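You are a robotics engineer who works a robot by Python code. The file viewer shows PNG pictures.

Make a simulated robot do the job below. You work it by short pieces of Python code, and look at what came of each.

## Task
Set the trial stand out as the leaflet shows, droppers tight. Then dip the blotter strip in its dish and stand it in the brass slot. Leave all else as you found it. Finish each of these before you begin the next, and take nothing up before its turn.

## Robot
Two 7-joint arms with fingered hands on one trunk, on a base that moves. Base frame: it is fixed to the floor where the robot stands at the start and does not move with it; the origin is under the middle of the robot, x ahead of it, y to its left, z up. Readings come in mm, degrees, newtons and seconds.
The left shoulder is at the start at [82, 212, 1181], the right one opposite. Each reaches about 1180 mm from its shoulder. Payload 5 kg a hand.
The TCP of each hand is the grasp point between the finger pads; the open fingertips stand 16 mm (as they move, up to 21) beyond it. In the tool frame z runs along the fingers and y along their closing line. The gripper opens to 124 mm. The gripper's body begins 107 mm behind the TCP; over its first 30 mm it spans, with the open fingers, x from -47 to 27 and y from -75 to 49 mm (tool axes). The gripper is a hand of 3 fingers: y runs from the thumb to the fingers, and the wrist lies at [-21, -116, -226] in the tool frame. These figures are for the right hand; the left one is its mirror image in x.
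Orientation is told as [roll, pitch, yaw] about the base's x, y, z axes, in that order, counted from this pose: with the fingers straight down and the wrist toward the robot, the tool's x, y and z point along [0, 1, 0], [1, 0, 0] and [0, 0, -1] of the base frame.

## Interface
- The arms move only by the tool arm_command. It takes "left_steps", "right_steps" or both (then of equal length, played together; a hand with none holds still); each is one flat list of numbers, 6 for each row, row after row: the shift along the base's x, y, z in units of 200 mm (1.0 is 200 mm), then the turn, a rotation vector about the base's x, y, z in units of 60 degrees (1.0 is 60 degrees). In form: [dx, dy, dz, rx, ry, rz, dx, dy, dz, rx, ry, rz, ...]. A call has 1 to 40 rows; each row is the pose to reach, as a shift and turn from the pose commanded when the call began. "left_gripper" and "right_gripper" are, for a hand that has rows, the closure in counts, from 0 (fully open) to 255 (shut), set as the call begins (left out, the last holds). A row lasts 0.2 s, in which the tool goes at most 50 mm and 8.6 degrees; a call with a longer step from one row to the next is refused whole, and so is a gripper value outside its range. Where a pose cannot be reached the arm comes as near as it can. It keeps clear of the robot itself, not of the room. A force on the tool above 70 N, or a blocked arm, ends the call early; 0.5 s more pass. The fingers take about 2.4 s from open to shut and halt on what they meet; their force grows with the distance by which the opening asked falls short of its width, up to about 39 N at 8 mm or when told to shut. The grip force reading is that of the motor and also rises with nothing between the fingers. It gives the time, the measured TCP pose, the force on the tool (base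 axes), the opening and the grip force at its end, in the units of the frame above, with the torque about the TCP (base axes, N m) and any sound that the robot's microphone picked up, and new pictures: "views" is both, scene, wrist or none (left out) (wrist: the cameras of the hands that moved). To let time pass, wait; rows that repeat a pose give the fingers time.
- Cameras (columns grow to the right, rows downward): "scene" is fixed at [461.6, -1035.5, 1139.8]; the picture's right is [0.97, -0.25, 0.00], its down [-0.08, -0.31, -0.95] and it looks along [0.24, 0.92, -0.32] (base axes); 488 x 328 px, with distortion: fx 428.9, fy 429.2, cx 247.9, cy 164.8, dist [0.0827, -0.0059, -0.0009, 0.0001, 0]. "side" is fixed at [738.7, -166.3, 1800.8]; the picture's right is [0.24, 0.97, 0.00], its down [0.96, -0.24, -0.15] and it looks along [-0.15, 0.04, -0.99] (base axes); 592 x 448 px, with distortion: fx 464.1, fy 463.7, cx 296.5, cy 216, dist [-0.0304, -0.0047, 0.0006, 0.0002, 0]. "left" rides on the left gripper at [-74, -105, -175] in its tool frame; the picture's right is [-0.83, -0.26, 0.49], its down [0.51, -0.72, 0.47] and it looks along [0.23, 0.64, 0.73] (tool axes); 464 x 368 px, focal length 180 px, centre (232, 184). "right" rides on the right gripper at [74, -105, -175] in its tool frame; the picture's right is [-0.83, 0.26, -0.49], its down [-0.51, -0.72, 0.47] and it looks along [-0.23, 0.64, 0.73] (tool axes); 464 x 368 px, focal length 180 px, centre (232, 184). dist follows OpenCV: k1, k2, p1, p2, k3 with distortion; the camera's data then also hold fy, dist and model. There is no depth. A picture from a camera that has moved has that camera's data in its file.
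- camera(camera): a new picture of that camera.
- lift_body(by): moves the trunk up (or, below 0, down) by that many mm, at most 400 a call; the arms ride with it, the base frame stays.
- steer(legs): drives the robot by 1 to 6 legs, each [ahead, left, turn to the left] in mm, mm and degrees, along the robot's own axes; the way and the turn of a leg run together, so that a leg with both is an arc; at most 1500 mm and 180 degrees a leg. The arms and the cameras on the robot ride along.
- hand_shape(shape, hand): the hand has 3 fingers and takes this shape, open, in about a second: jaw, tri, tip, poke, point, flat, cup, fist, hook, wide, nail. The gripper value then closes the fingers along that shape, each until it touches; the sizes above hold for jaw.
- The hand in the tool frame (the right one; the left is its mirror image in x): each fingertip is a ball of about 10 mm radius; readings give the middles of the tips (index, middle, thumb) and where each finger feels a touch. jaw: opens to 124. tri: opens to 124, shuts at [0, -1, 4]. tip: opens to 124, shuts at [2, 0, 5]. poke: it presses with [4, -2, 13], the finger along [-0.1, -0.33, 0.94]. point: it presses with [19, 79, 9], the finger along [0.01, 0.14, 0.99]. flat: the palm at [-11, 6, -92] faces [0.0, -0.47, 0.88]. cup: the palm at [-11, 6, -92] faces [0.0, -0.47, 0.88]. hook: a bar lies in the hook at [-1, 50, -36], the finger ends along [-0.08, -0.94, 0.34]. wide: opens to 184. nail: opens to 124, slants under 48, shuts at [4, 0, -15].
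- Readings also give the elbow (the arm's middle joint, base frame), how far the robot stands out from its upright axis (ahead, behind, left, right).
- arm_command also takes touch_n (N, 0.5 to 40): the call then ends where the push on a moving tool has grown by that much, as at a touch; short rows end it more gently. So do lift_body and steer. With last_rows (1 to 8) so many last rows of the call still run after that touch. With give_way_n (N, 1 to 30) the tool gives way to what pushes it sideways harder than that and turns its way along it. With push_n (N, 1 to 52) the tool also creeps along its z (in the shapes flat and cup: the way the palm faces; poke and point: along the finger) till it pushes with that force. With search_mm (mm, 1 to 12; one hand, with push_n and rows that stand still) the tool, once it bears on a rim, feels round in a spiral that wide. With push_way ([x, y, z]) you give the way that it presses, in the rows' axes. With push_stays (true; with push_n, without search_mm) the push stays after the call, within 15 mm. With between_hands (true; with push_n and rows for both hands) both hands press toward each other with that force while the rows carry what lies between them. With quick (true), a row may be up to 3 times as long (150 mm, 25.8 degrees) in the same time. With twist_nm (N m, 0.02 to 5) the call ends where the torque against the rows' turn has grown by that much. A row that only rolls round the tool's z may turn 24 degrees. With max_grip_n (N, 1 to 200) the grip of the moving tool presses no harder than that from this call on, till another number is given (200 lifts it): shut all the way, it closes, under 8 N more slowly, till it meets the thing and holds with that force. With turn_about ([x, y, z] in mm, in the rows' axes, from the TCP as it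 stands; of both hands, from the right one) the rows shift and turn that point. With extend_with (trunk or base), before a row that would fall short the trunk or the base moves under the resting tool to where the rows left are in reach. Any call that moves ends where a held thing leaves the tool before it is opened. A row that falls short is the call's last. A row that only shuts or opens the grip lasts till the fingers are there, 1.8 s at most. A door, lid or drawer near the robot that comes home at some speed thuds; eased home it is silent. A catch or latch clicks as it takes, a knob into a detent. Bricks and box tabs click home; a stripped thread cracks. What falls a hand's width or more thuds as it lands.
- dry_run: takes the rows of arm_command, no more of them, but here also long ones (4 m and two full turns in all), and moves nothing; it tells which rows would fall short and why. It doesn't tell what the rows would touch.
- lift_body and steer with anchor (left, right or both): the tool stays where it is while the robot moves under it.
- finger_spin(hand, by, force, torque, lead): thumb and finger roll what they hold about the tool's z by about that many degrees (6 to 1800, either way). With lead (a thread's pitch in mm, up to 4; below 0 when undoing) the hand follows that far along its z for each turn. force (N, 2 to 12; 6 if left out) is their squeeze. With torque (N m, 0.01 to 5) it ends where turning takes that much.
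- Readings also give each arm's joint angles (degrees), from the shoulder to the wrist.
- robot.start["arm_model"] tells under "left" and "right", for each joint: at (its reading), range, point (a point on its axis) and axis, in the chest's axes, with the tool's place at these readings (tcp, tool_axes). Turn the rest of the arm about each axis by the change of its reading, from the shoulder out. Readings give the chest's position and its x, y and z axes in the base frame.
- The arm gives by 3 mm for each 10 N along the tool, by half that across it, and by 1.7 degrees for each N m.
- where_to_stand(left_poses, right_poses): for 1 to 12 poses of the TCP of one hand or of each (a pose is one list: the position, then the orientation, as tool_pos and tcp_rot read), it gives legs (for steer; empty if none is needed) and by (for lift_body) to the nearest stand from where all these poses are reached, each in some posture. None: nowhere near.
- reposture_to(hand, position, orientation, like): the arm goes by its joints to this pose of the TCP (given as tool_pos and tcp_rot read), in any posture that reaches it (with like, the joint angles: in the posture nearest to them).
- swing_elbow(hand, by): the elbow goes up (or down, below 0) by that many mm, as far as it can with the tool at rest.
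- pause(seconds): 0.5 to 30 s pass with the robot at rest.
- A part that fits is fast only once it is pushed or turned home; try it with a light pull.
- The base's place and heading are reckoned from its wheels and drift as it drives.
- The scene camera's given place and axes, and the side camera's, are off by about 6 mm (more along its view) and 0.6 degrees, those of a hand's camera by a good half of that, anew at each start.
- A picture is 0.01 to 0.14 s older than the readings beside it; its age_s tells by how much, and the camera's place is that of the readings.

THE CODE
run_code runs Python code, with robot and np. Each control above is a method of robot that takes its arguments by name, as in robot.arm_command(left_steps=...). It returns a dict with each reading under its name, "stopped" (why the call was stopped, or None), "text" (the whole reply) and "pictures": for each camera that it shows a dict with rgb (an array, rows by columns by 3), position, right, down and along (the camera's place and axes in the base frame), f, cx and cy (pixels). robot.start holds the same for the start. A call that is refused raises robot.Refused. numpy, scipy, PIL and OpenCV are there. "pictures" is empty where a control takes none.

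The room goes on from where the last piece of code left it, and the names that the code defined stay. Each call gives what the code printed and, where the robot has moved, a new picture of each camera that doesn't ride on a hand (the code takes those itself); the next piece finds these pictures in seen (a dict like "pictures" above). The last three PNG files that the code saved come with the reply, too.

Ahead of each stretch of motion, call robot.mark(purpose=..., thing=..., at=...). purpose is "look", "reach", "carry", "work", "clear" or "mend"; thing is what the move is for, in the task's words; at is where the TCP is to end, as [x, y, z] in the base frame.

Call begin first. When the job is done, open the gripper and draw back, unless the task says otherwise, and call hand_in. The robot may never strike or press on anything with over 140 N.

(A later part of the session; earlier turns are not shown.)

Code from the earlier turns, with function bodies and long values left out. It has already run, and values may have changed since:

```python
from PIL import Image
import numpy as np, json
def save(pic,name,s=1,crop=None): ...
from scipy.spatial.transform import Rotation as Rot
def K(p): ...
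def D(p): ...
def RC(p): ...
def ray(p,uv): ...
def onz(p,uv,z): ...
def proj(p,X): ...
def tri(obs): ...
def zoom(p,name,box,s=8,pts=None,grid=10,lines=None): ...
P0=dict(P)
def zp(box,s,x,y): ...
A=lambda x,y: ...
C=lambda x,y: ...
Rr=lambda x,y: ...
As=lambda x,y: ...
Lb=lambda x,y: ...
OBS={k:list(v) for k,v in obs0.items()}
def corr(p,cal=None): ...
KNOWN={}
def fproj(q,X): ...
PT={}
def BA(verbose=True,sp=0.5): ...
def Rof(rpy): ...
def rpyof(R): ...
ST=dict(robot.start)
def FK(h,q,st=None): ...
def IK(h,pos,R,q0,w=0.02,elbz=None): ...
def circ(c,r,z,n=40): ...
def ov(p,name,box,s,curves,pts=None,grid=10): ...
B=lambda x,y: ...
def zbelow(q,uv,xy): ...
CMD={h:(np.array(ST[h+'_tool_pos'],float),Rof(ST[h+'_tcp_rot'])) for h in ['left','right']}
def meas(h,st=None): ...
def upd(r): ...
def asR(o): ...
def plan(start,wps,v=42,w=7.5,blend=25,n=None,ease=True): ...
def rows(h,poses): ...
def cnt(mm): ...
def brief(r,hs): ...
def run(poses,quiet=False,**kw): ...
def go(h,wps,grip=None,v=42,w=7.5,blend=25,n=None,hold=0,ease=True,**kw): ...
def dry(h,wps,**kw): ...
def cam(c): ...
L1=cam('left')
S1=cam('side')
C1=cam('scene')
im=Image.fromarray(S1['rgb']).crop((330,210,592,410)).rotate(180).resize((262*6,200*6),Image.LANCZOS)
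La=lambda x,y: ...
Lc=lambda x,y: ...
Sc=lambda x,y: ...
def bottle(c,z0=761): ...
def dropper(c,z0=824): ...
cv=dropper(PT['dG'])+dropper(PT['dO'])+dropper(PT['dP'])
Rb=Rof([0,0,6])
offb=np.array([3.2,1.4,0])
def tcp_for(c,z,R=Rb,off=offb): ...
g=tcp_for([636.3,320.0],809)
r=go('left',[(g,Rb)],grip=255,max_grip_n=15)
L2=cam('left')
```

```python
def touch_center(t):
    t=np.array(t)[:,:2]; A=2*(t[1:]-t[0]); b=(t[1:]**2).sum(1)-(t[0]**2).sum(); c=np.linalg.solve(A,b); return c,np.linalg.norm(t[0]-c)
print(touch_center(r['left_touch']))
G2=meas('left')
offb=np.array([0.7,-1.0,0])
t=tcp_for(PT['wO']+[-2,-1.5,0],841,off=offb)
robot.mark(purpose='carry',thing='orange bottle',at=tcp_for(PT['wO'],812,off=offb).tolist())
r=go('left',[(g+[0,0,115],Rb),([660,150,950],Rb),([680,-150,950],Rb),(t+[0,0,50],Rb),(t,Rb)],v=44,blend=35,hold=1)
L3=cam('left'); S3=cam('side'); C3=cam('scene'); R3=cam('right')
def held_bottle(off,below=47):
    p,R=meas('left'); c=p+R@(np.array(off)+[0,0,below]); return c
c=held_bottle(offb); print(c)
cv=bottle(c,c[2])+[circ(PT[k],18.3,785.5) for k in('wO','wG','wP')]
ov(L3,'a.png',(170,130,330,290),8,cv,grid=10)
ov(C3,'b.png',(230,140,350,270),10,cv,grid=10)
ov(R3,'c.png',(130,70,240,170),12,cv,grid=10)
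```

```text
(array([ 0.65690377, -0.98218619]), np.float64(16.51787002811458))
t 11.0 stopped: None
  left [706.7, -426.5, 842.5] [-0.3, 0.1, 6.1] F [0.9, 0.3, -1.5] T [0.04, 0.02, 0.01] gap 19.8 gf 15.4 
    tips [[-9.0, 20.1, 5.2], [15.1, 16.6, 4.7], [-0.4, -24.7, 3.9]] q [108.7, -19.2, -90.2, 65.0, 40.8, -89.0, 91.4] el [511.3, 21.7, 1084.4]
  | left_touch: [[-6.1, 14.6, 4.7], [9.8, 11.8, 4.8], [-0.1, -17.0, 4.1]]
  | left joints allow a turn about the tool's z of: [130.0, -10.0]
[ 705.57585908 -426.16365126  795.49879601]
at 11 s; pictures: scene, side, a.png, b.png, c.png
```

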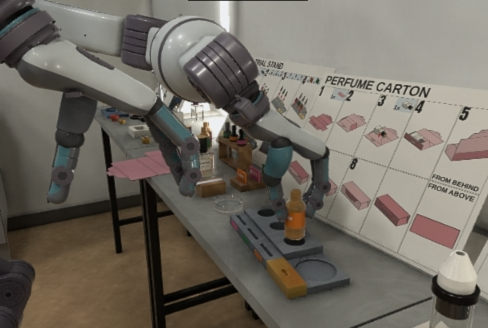

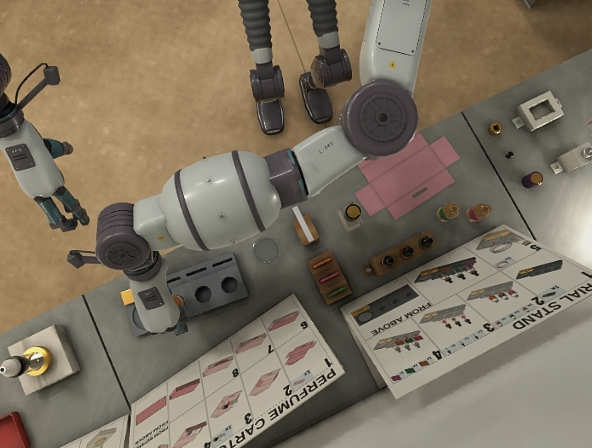

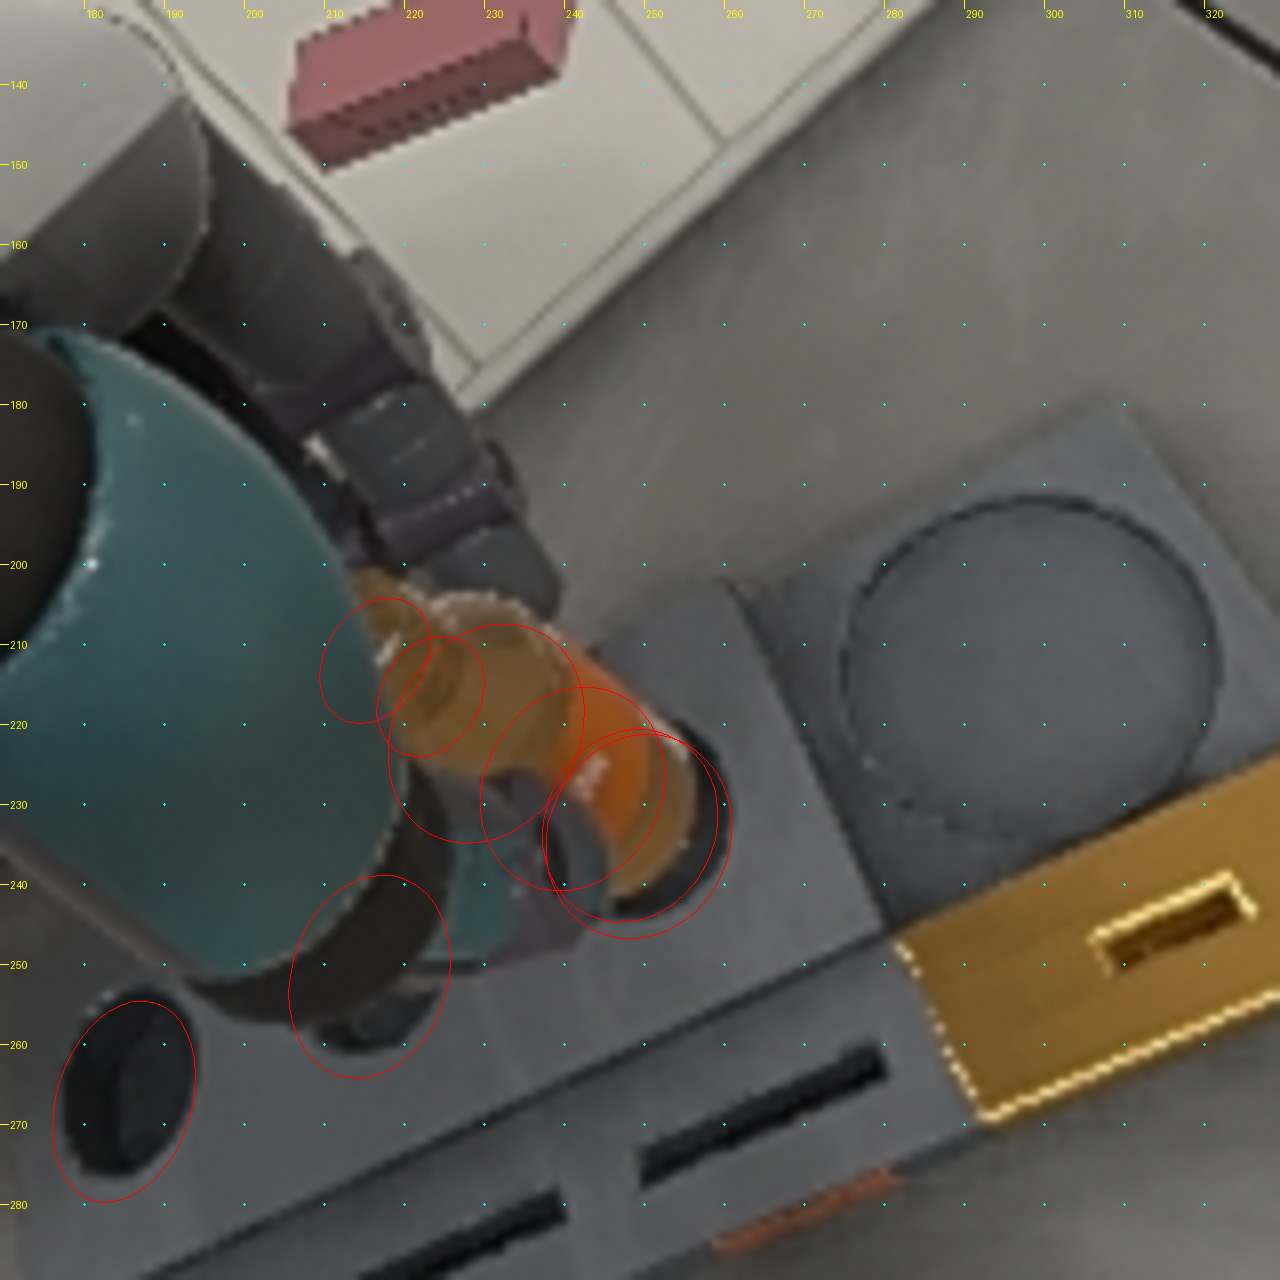

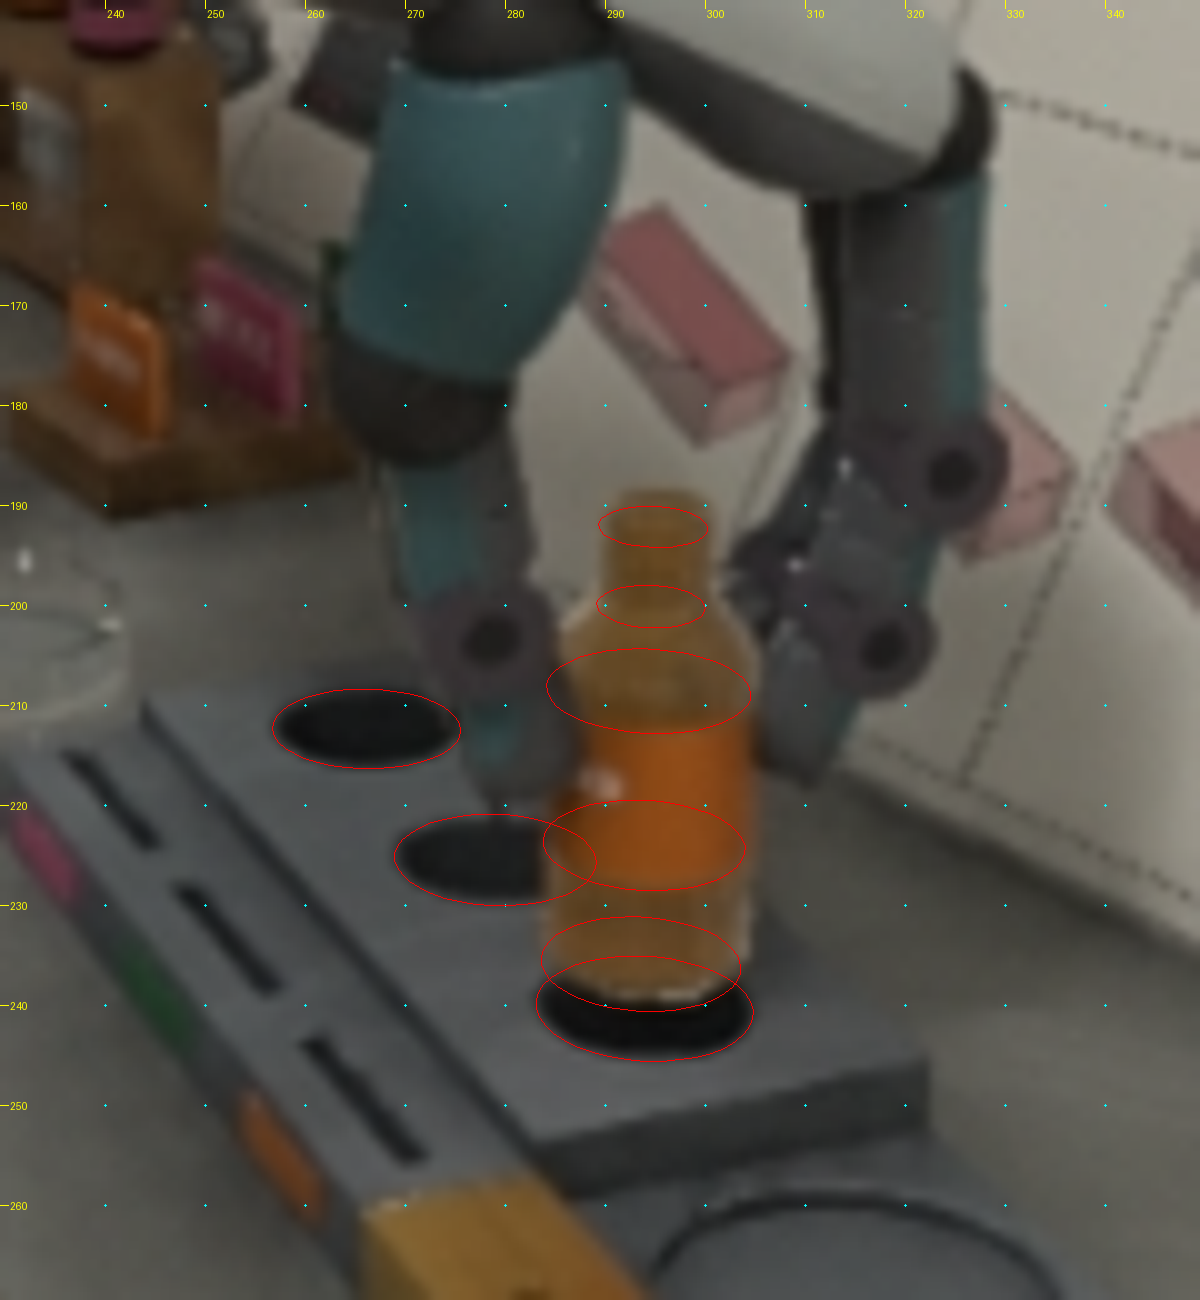

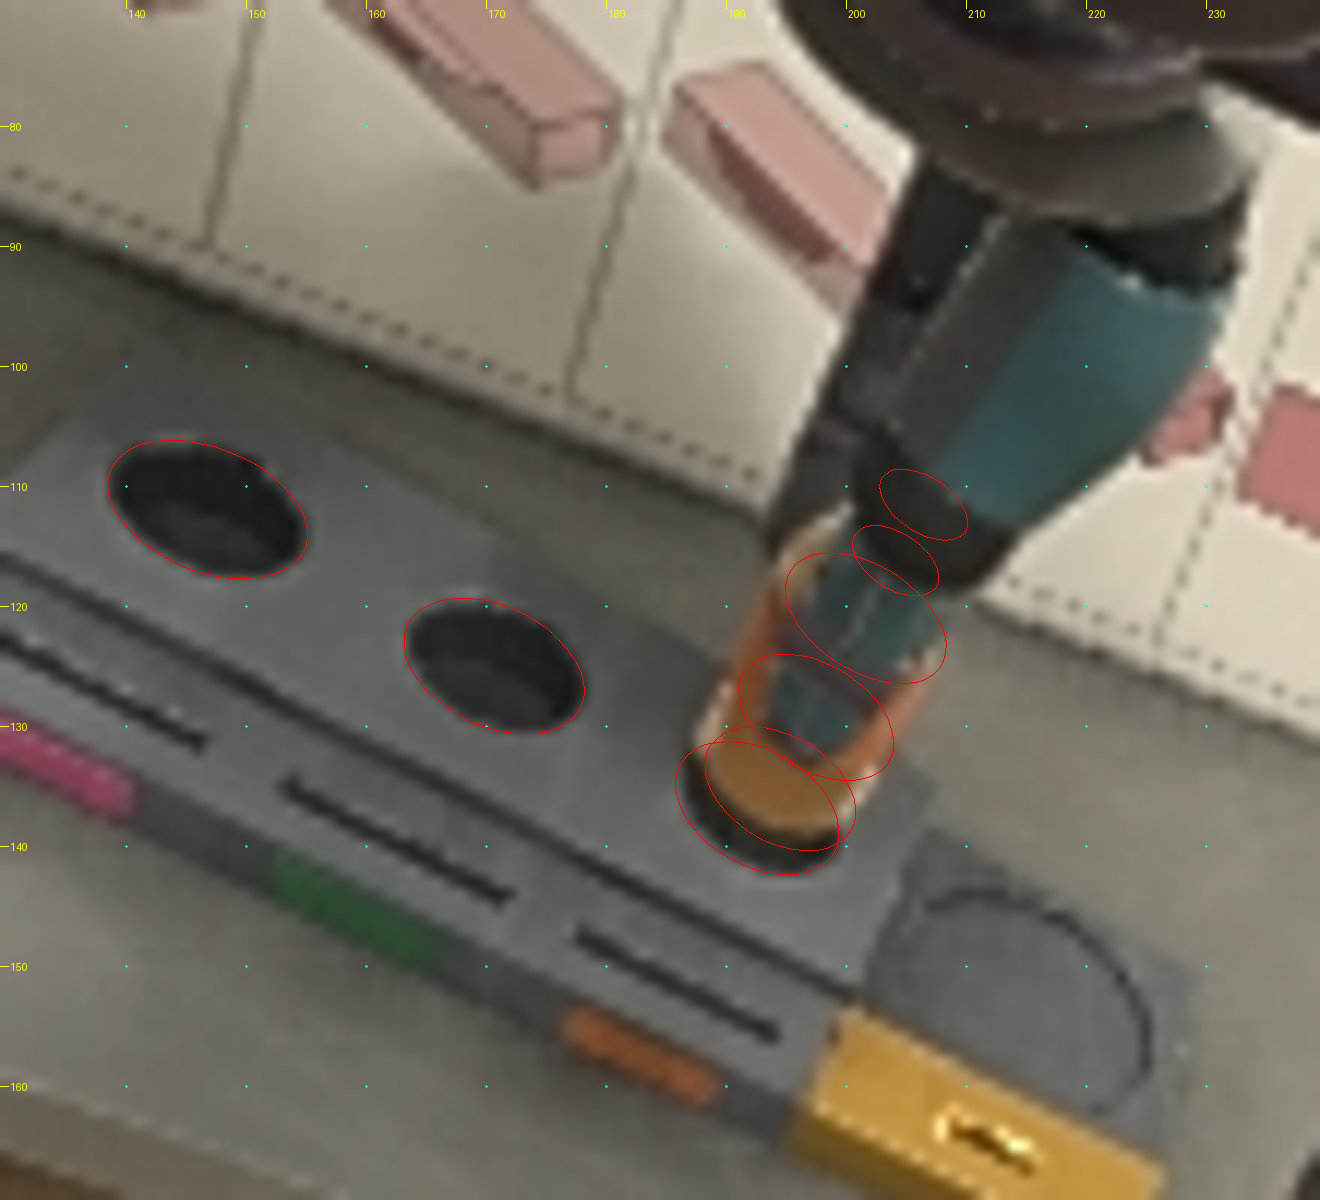

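```python
L3a=lambda x,y:(L3,zp((170,130),8,x,y)); C3b=lambda x,y:(C3,zp((230,140),10,x,y)); R3c=lambda x,y:(R3,zp((130,70),12,x,y))
OBS['wP'].append(L3a(130,1082)); OBS['sO'].append(L3a(762,1115)); OBS['sB'].append(L3a(1172,925)); OBS['bc3'].append(L3a(985,1123)); OBS['lowc'].append(L3a(1110,382)); OBS['topc'].append(L3a(722,578))
print(touch_center(r['left_touch']))
offb=np.array([0.3,-1.0,0])
def onaxis(name,ob,c,z,s=0.6):
    OBS[name]=[ob]; KNOWN[name]=(np.array([c[0],c[1],z]),np.array([s,s,30]))
c=held_bottle(offb,20)
onaxis('hb1',C3b(648.5,900),c,808); onaxis('hb2',R3c(780,768),c,800); onaxis('hb3',R3c(855,612),c,845)
zoom(L3,'a.png',(205,190,275,255),18,grid=5)
zoom(L3,'b.png',(170,170,400,330),6)
BA()
```

```text
(array([-0.60233506, -0.72575982]), np.float64(16.281991090889797))
wP [ 694.9 -305.6  785.9] [('si', -0.1, 0.2), ('sc', 0.2, 0.2), ('ri', 0.2, -0.0), ('le', -0.3, 0.4)]
wG [ 700.5 -365.3  786.5] [('si', -0.0, -0.1), ('sc', 0.1, 0.0), ('ri', -0.0, -0.0)]
wO [ 707.  -424.6  786.4] [('si', -0.1, -0.0), ('sc', 0.1, -0.0), ('ri', -0.2, 0.0)]
sP [ 642.3 -310.5  780. ] [('si', -0.1, -0.1), ('sc', 0.1, 0.1), ('ri', -0.1, -0.1)]
sG [ 648.8 -371.1  780.3] [('si', -0.2, 0.0), ('sc', 0.1, 0.0), ('ri', -0.3, -0.1)]
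sO [ 655.5 -431.   780. ] [('si', -0.2, 0.3), ('sc', 0.0, 0.1), ('ri', 0.1, -0.0), ('le', -0.2, 0.2)]
sB [ 662.9 -501.8  780.8] [('si', 0.4, 0.2), ('sc', 0.2, -0.3), ('ri', -0.2, 0.1), ('le', 0.4, 0.1)]
bc1 [ 652.6 -543.   781.3] [('si', -0.1, 0.1), ('sc', -0.1, 0.0), ('ri', -0.1, -0.2)]
bc2 [ 682.8 -539.5  781.3] [('si', -0.2, 0.1), ('sc', 0.0, -0.1), ('ri', -0.4, 0.1)]
bc3 [ 645.1 -465.2  781. ] [('si', 0.0, 0.1), ('sc', 0.1, -0.1), ('ri', -0.1, -0.1), ('le', 0.1, 0.1)]
topc [ 745.7 -454.   787.5] [('si', 0.2, -0.4), ('sc', -0.1, 0.2), ('ri', 0.2, 0.0), ('le', -0.1, -0.3)]
lowc [ 755.3 -532.   775. ] [('si', -0.0, 0.5), ('sc', 0.2, -0.3), ('ri', 0.1, -0.0), ('le', 0.2, 1.1)]
rk1 [ 686.6 -129.5  773.6] [('si', 0.1, -0.3), ('sc', -0.2, -0.3), ('le', -0.1, -0.6), ('ri', -0.2, 0.7)]
rk2 [672.7 -70.7 774.6] [('si', -0.6, -0.6), ('sc', -0.3, 0.2), ('le', -0.4, -0.6), ('ri', -0.1, 0.0)]
rk3 [776.5 -48.2 774.7] [('si', 0.1, -0.0), ('le', 0.1, -0.0)]
rk4 [ 789.4 -106.9  774.5] [('si', -0.1, -0.0), ('le', -0.1, 0.1), ('ri', 0.1, -0.1)]
bl1 [ 593.2 -138.8  787.2] [('si', 0.4, -0.2), ('sc', -0.6, -0.2), ('le', 0.1, -0.4), ('ri', -0.1, 0.2)]
bl2 [ 651.5 -126.2  789.5] [('si', 0.1, -1.1), ('sc', 0.1, -0.0), ('le', -0.1, -0.0), ('ri', 0.3, 0.0)]
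bl3 [643.  -87.9 789.7] [('si', -0.1, -0.2), ('le', -0.1, 0.1), ('ri', 0.2, -0.0)]
bl4 [ 584.2 -100.6  787.4] [('si', 0.2, 0.3), ('le', 0.1, -0.0), ('ri', -0.1, 0.0)]
st1 [ 646.4 -113.6  789.5] [('si', 0.1, -0.3), ('le', -0.0, -0.1), ('ri', 0.0, 0.0)]
st2 [ 643.9 -101.6  790.2] [('si', -0.1, -0.2), ('le', -0.0, -0.1), ('ri', -0.1, 0.1)]
st3 [ 562.7 -131.3  788. ] [('si', 0.4, 0.0), ('le', 0.1, -0.0), ('ri', 0.1, 0.0)]
pc [ 745.8 -173.3  766.1] [('si', 0.1, 0.0), ('sc', -0.4, 0.0), ('le', -0.0, -0.3), ('ri', 0.0, 0.1)]
tc [801.6 -83.6 766.4] [('si', -0.1, 0.0), ('le', -0.1, 0.0)]
cO [696.9 -96.2 803.1] [('si', 0.2, 0.1), ('sc', 0.1, 0.3), ('le', 0.2, 0.3), ('ri', 0.3, -0.5)]
cP [730.6 -89.2 803.5] [('si', 0.1, -0.1), ('sc', -0.1, 0.5), ('le', 0.1, -0.2), ('ri', -0.0, -0.3)]
cG [764.7 -81.9 802.9] [('si', 0.4, -0.1), ('sc', -0.2, 0.1), ('le', 0.2, -0.2), ('ri', 0.1, -0.1)]
perf [614.  -15.5 872.5] [('si', -0.3, -0.1), ('sc', -1.3, 0.0), ('le', -0.1, -0.2)]
tc2 [712.7 327.3 768.4] [('si', -0.2, 0.5), ('le', 0.5, 0.3), ('sc', -0.1, -0.6), ('le', -0.4, 0.0)]
bP [674.  266.3 843.9] [('si', 0.2, -0.4), ('le', 0.1, -0.1), ('le', 0.0, -0.1)]
bG [657.4 201.  843.6] [('si', 0.3, -0.0), ('le', -0.5, -0.5), ('le', 0.5, 0.4)]
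bO [632.8 318.  843.4] [('si', 0.2, 0.3), ('sc', 1.0, -1.1), ('le', 0.3, 0.5)]
dG [710.2 120.9 869.9] [('si', -0.2, 0.7), ('le', -0.7, 0.2), ('sc', 0.3, 0.3), ('le', 0.2, 0.2)]
dO [720.   77.2 869.6] [('le', -0.5, 0.0), ('sc', 0.6, 0.2), ('le', 0.1, 0.1), ('si', -0.3, -0.1)]
cartA [643.8  90.9 763.5] [('si', 0.1, 0.3), ('le', 0.2, 0.4), ('le', -0.1, -0.2)]
cartC [607.9  76.7 765.5] [('si', 0.0, 0.1), ('le', -0.0, 0.1)]
rkFL [687.  139.2 830. ] [('si', -0.2, -0.2), ('le', -0.3, -0.4), ('le', 0.1, 0.2)]
rkBL [725.2 147.4 829.3] [('si', -0.3, -0.1), ('le', -0.2, -0.1)]
rkFR [716.3   6.4 824.5] [('si', 0.4, 0.3), ('le', 0.2, 0.1)]
screw [737.2   1.2 763.6] [('si', 0.0, 0.5), ('le', 0.3, 0.1), ('ri', -0.3, -0.1)]
dP [729.2  33.7 869.8] [('le', -0.1, -0.1), ('si', -0.2, -0.2), ('sc', 0.1, 0.0)]
hb1 [ 705.9 -426.5  807.9] [('sc', -0.3, -0.0)]
hb2 [ 705.6 -426.2  801. ] [('ri', 0.4, 0.2)]
hb3 [ 705.6 -426.1  846.3] [('ri', 0.6, 0.3)]
scene [ 4.46 -1.5   0.96  0.34  0.26  0.33]
side [ 1.32 -1.47 -7.65  0.04  0.05  0.1 ]
left [ 1.14  2.12 -7.27  0.06 -0.29  0.19]
right [ 1.82  2.01  2.57 -0.14  0.09  0.29]
at 11 s; pictures: a.png, b.png
```

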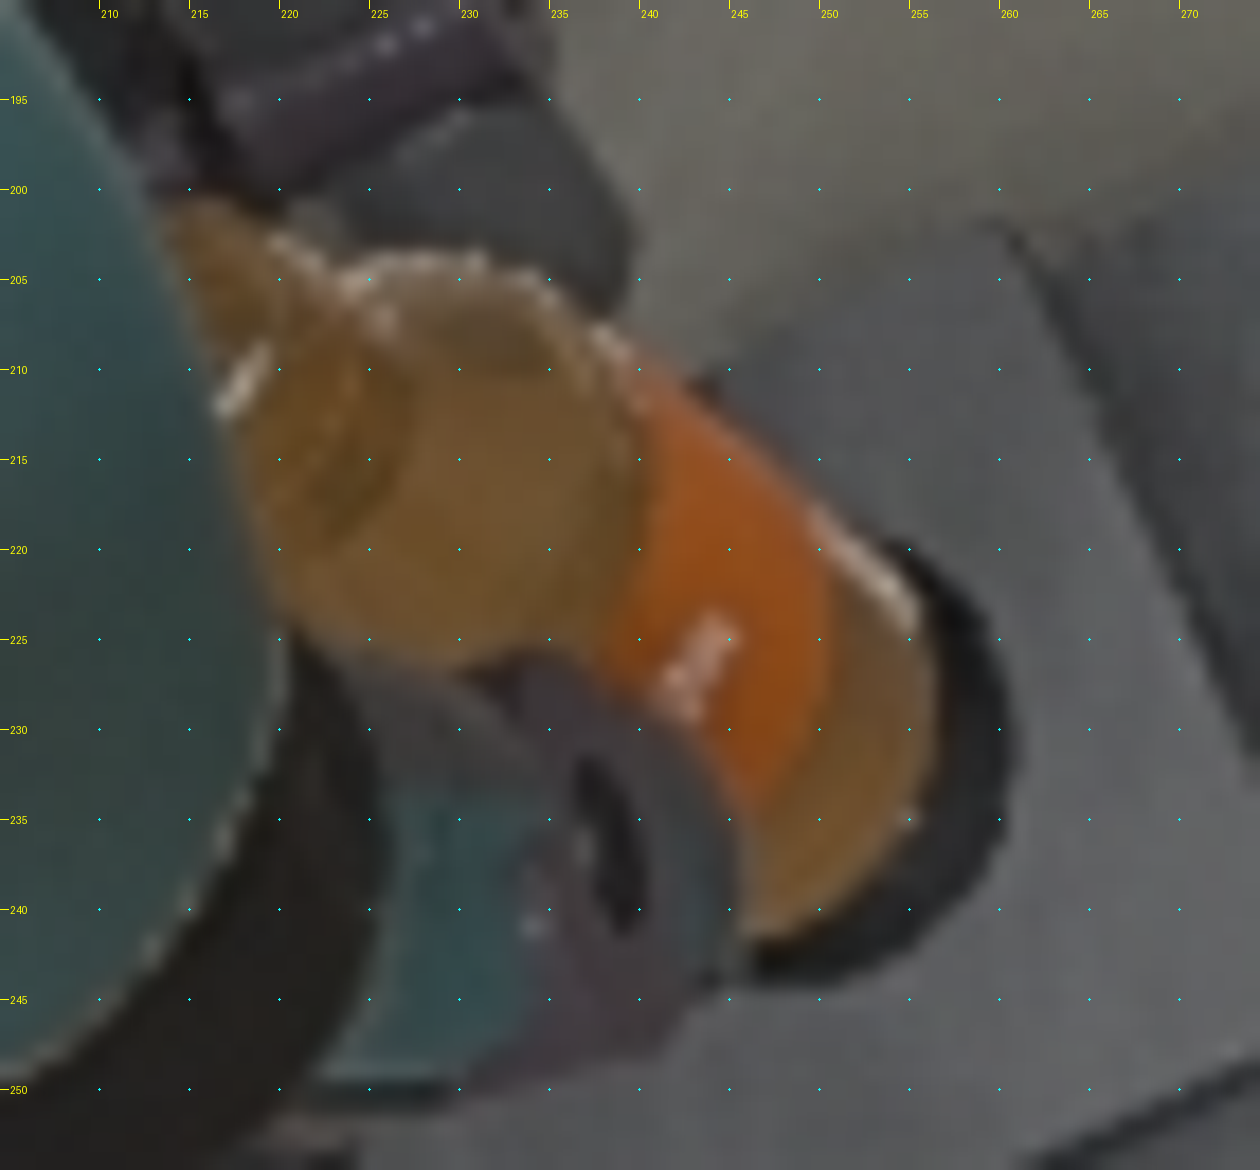

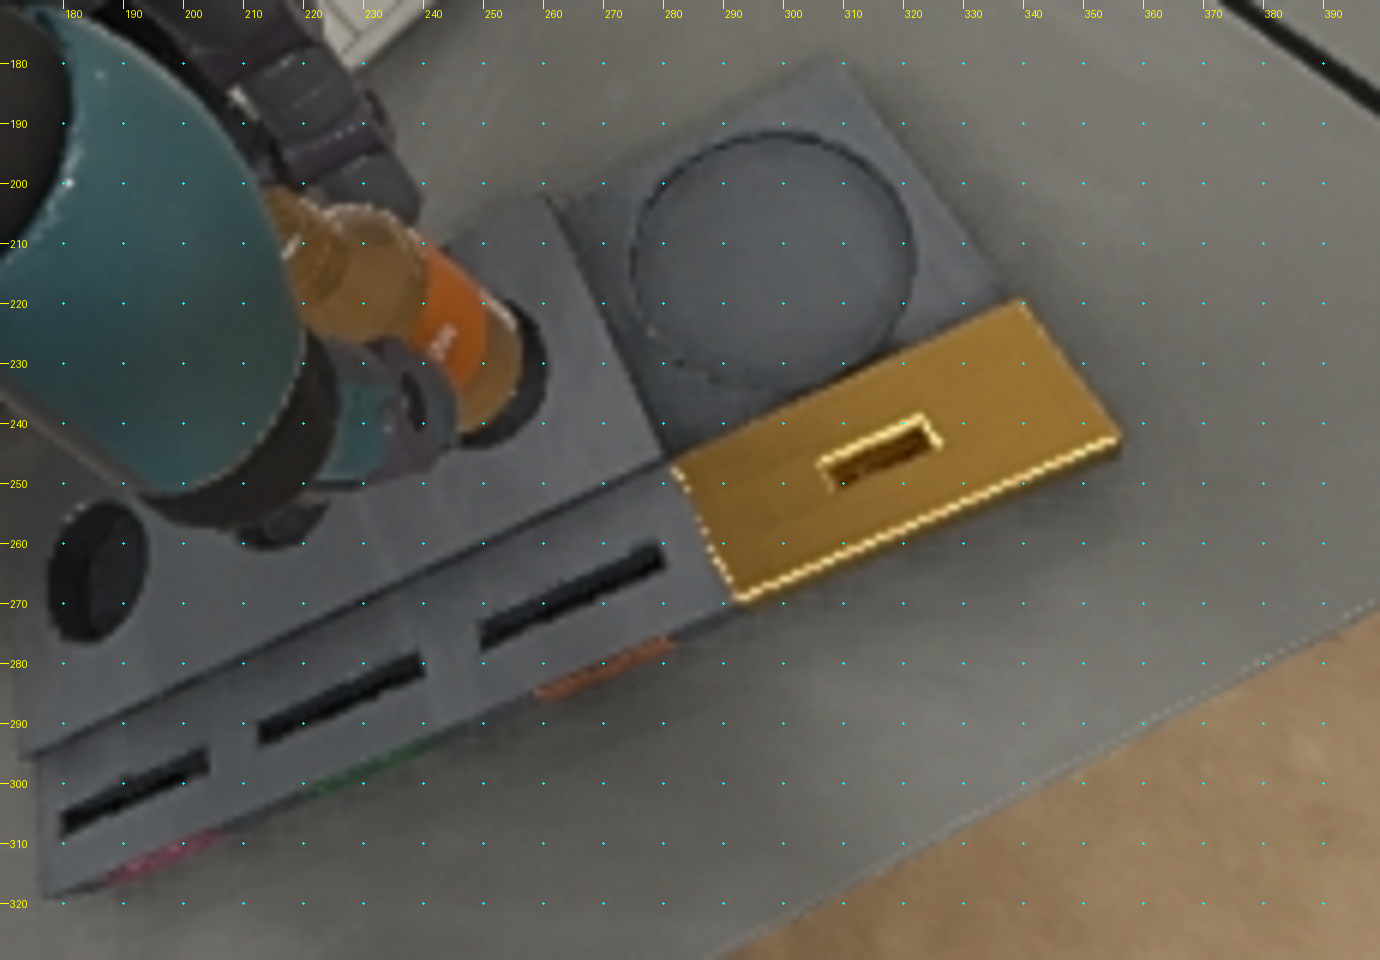

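```python
p=CMD['left'][0]+[1.0,1.0,0]
r=go('left',[(p+[0,0,-4],Rb),([p[0],p[1],806],Rb)],n=8,blend=2,ease=False,touch_n=4)
C4=cam('scene'); zoom(C4,'a.png',(230,140,350,270),8)
```

```text
t 13.1 stopped: stopped in row 8 (left hand): the force on the tool changed by as much as was asked; the commanded pose now lies on the row's line, as far along as the tool got
  left [708.2, -425.0, 817.2] [-0.4, 0.0, 6.1] F [-0.3, -0.2, 1.1] T [-0.09, 0.0, 0.05] gap 19.8 gf 15.2 
    tips [[-9.0, 20.1, 5.2], [15.1, 16.6, 4.7], [-1.1, -25.5, 3.7]] q [106.7, -19.2, -91.0, 64.2, 39.0, -87.6, 91.6] el [509.2, 23.0, 1071.1]
  | left_touch: [[-5.7, 14.2, 5.0], [10.3, 11.1, 4.7], [0.2, -17.5, 4.9]]
  | left joints allow a turn about the tool's z of: [130.0, -10.0]
  | stopped in row 8 (left hand): the force on the tool changed by as much as was asked; the commanded pose now lies on the row's line, as far along as the tool got
at 13 s; pictures: scene, side, a.png
```

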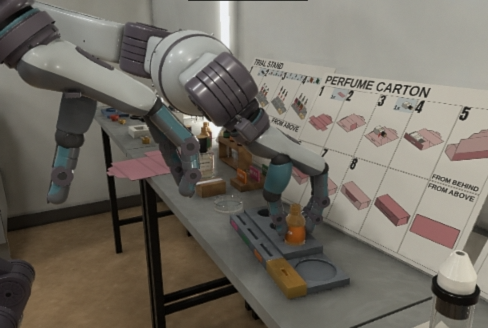

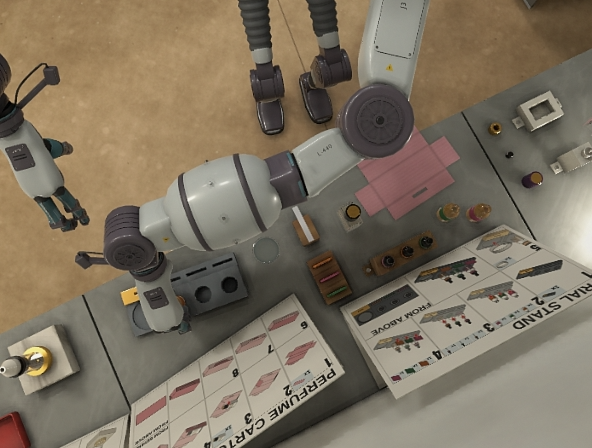

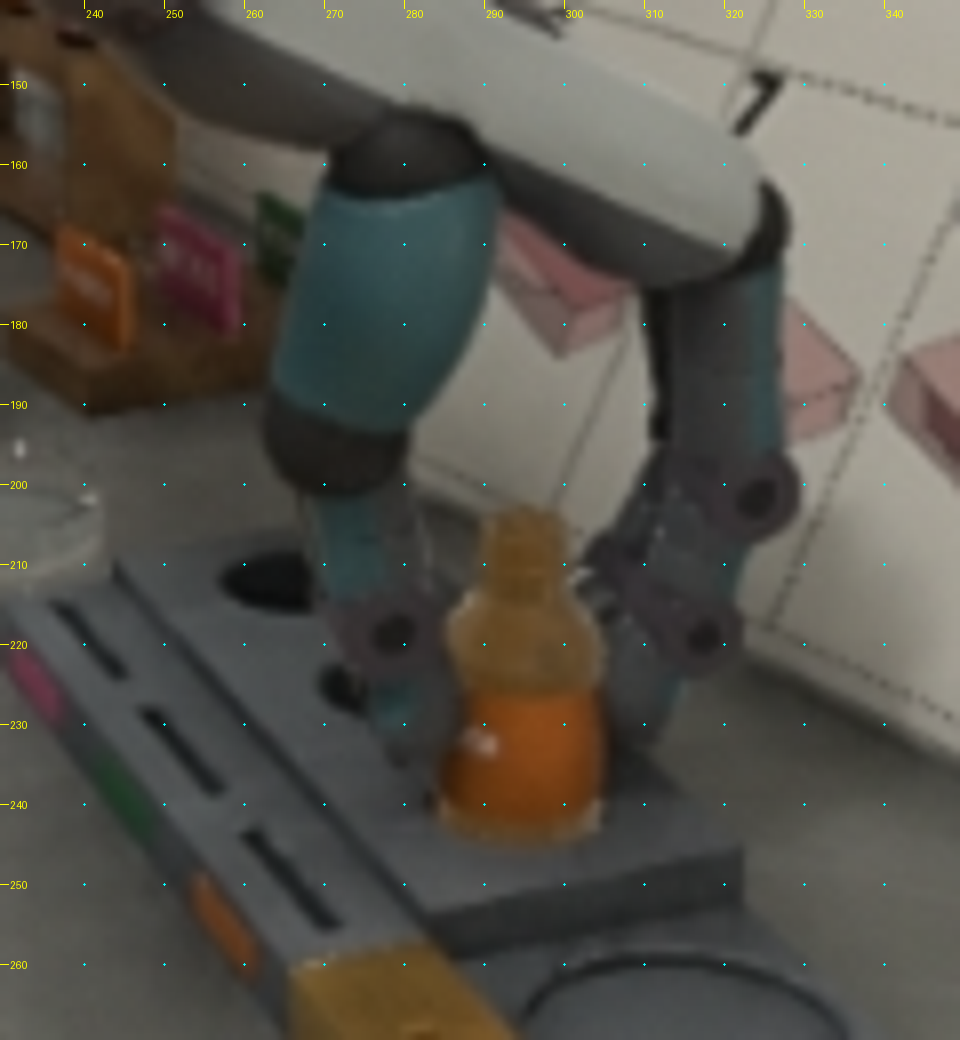

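```python
def run(poses,quiet=False,**kw):
    n=max(len(v) for v in poses.values()); a={}
    for h,v in poses.items(): a[h+'_steps']=rows(h,list(v)+[v[-1]]*(n-len(v)))
    r=upd(robot.arm_command(**a,**kw))
    for h,v in poses.items():
        m=meas(h)
        if any(k in kw for k in('push_n','give_way_n')): CMD[h]=m
        elif r['stopped']:
            pts=[CMD[h]]+list(v); best=None
            for (a0,Ra),(a1,Rb_) in zip(pts[:-1],pts[1:]):
                for s in np.linspace(0,1,21):
                    x=a0+(a1-a0)*s; Rx=Rot.from_rotvec(s*Rot.from_matrix(Rb_@Ra.T).as_rotvec()).as_matrix()@Ra
                    e=np.linalg.norm(x-m[0])+np.degrees(Rot.from_matrix(Rx@m[1].T).magnitude())
                    if best is None or e<best[0]: best=(e,x,Rx)
            CMD[h]=(best[1],best[2]) if best[0]<5 else m
        elif np.linalg.norm(m[0]-v[-1][0])>8: print('FELL SHORT',h,(m[0]-v[-1][0]).round(1)); CMD[h]=v[-1]
        else: CMD[h]=v[-1]
    if not quiet: brief(r,poses.keys())
    return r
CMD['left']=(np.array([p[0],p[1],817.0]),Rb)
SEAT={}; cc,_=touch_center(r['left_touch']); SEAT['O']=held_bottle([cc[0],cc[1],0],46); print(SEAT)
p=CMD['left'][0]
robot.mark(purpose='clear',thing='orange bottle',at=(p+[0,0,85]).tolist())
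r=go('left',[(p,Rb)],grip=cnt(54),quiet=True)
offb=np.array([1.5,-1.0,0])
g=tcp_for([657.6,200.8],809,off=offb)
robot.mark(purpose='reach',thing='green bottle',at=g.tolist())
r=go('left',[(p+[0,0,85],Rb),([675,-150,920],Rb),([660,80,920],Rb),(g+[0,0,85],Rb),(g,Rb)],v=44,blend=28)
r=go('left',[(g,Rb)],grip=255,max_grip_n=15)
print(touch_center(r['left_touch']))
L4=cam('left'); cc,_=touch_center(r['left_touch']); c=held_bottle([cc[0],cc[1],0],46); print(c)
ov(L4,'a.png',(150,140,330,290),7,bottle(c,c[2]),grid=0)
```

```text
{'O': array([ 707.0720318 , -425.83105069,  771.20381125])}
t 19.2 stopped: None
  left [661.1, 201.7, 809.5] [-0.4, 0.1, 6.1] F [-0.6, -0.2, -0.2] T [-0.01, -0.02, -0.02] gap 54.5 gf 0.1 
    tips [[-8.5, 36.6, 5.2], [14.2, 37.4, 4.6], [0.7, -38.2, 2.6]] q [103.6, 59.1, -90.0, 125.9, 37.0, -74.6, 81.3] el [345.8, 605.1, 1096.8]
  | left joints allow a turn about the tool's z of: [240.0, -90.0]
t 21.1 stopped: None
  left [661.2, 201.7, 809.8] [-0.4, 0.0, 6.1] F [-0.2, 0.3, 1.0] T [0.01, 0.02, -0.02] gap 24.5 gf 8.7 
    tips [[-7.6, 22.8, 5.2], [16.1, 17.3, 5.1], [-0.3, -25.1, 3.7]] q [103.6, 59.1, -90.0, 125.9, 36.9, -74.6, 81.4] el [345.8, 605.1, 1096.8]
  | left_mean force: [-0.16, 0.07, -0.01]
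  | left_touch: [[-4.6, 15.9, 4.4], [9.6, 11.1, 5.3], [1.3, -17.4, 3.5]]
  | right_mean force: [0.08, 0.0, 0.15]
  | left joints allow a turn about the tool's z of: [240.0, -90.0]
(array([-2.35938723, -0.87568723]), np.float64(16.92465738275537))
[660.61410837 198.94165516 763.81759248]
at 21 s; pictures: scene, side, a.png
```

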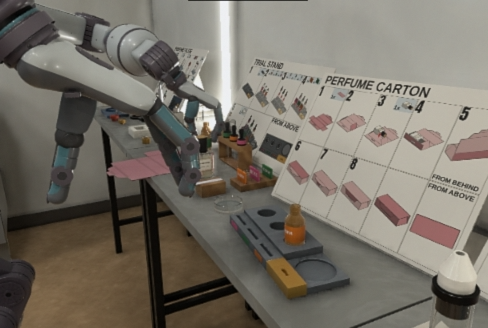

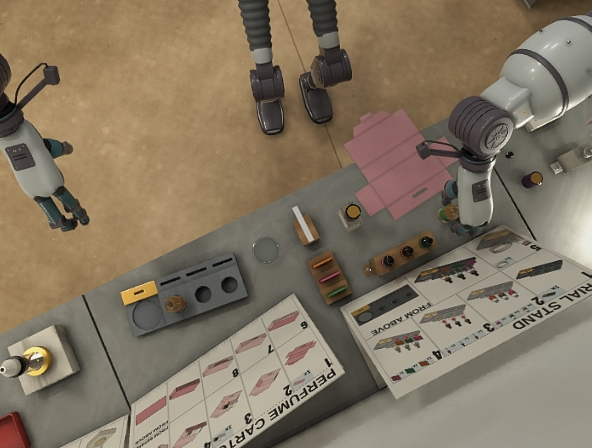

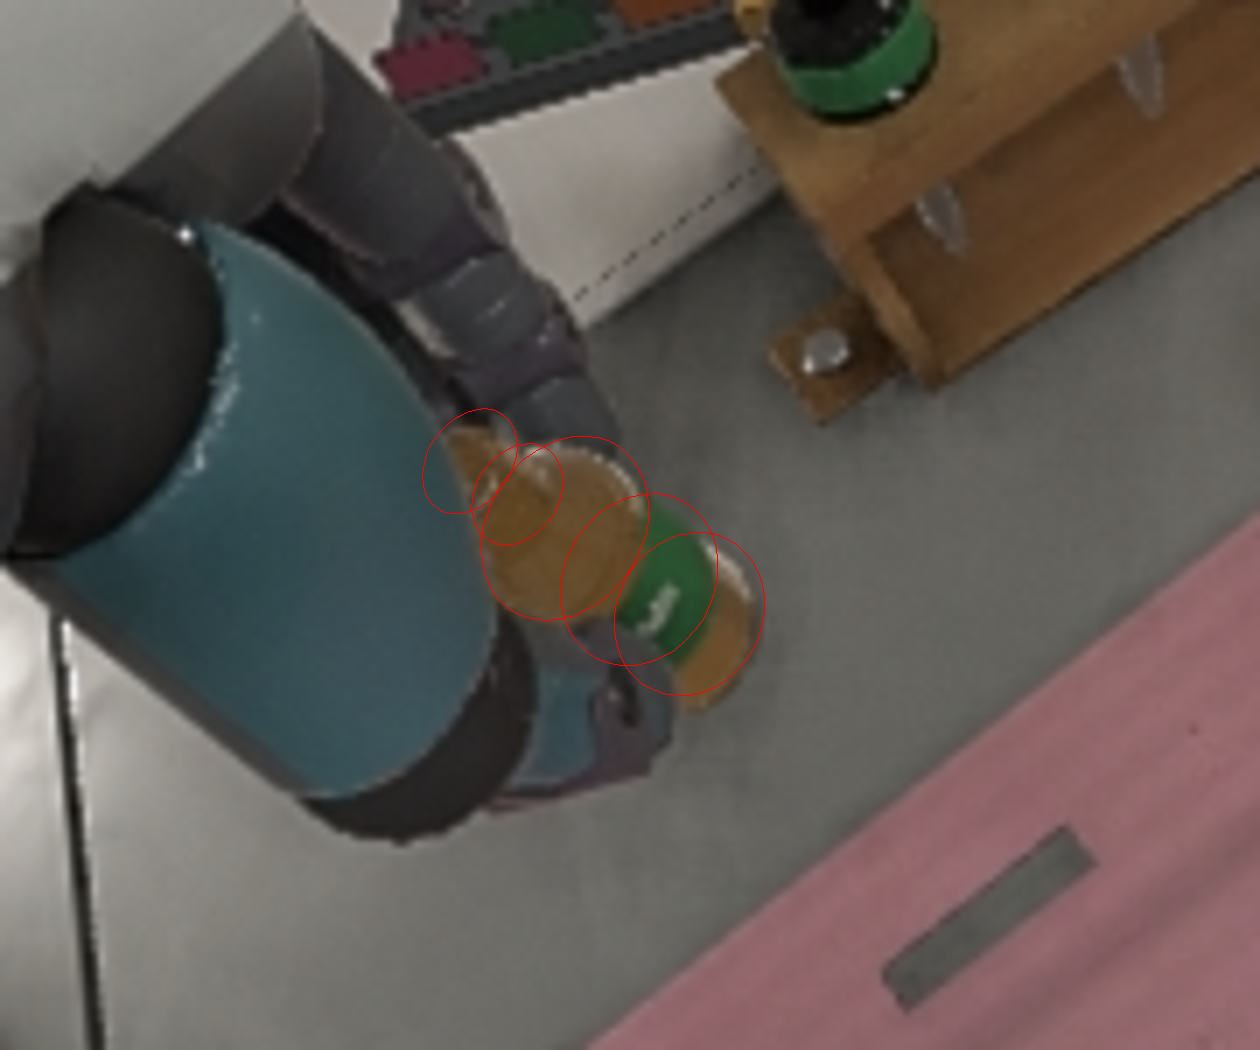

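```python
print(g, CMD['left'][0])
offb=np.array([-1.0,-1.0,0])
t=tcp_for(PT['wG']+[-1.0,0.3,0],841,off=offb); print(t)
robot.mark(purpose='carry',thing='green bottle',at=[t[0],t[1],817])
r=go('left',[(g+[0,0,115],Rb),([662,80,950],Rb),([680,-170,945],Rb),(t+[0,0,55],Rb),(t,Rb)],v=44,blend=32,hold=1)
def check_bottle(well):
    L=cam('left'); C=cam('scene'); R=cam('right')
    cc,_=touch_center(ST['left_touch']); c=held_bottle([cc[0],cc[1],0],46); print(cc,c.round(1),PT[well].round(1))
    cv=bottle(c,c[2])+[circ(PT[k],18.0,786.5) for k in('wO','wG','wP')]
    ov(L,'a.png',(195,180,285,270),12,cv,grid=0)
    u,v=proj(corr(C),c)[0].astype(int); ov(C,'b.png',(u-35,v-60,u+35,v+20),14,cv,grid=0)
    u,v=proj(corr(R),c)[0].astype(int); ov(R,'c.png',(u-25,v-35,u+35,v+20),16,cv,grid=0)
    return L,C,R
L5,C5,R5=check_bottle('wG')
```

```text
[658.75131459 199.41274562 809.        ] [658.75131459 199.41274562 809.        ]
[ 700.36096725 -363.89068062  841.        ]
t 25.5 stopped: None
  left [700.2, -361.9, 839.9] [-0.4, 0.0, 6.1] F [-0.5, 0.1, -0.2] T [-0.01, 0.0, 0.03] gap 22.2 gf 11.1 
    tips [[-8.0, 22.3, 4.4], [15.1, 16.6, 5.1], [0.1, -25.4, 3.8]] q [109.8, -10.7, -92.1, 77.4, 42.4, -90.6, 95.3] el [534.9, 87.8, 1090.8]
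  | left_touch: [[-4.7, 16.0, 5.0], [10.7, 10.8, 4.6], [-0.3, -17.1, 4.5]]
  | left joints allow a turn about the tool's z of: [150.0, -40.0]
[-1.67328185 -0.44010393] [ 700.  -363.9  793.9] [ 700.5 -365.3  786.5]
at 26 s; pictures: scene, side, a.png, b.png, c.png
```

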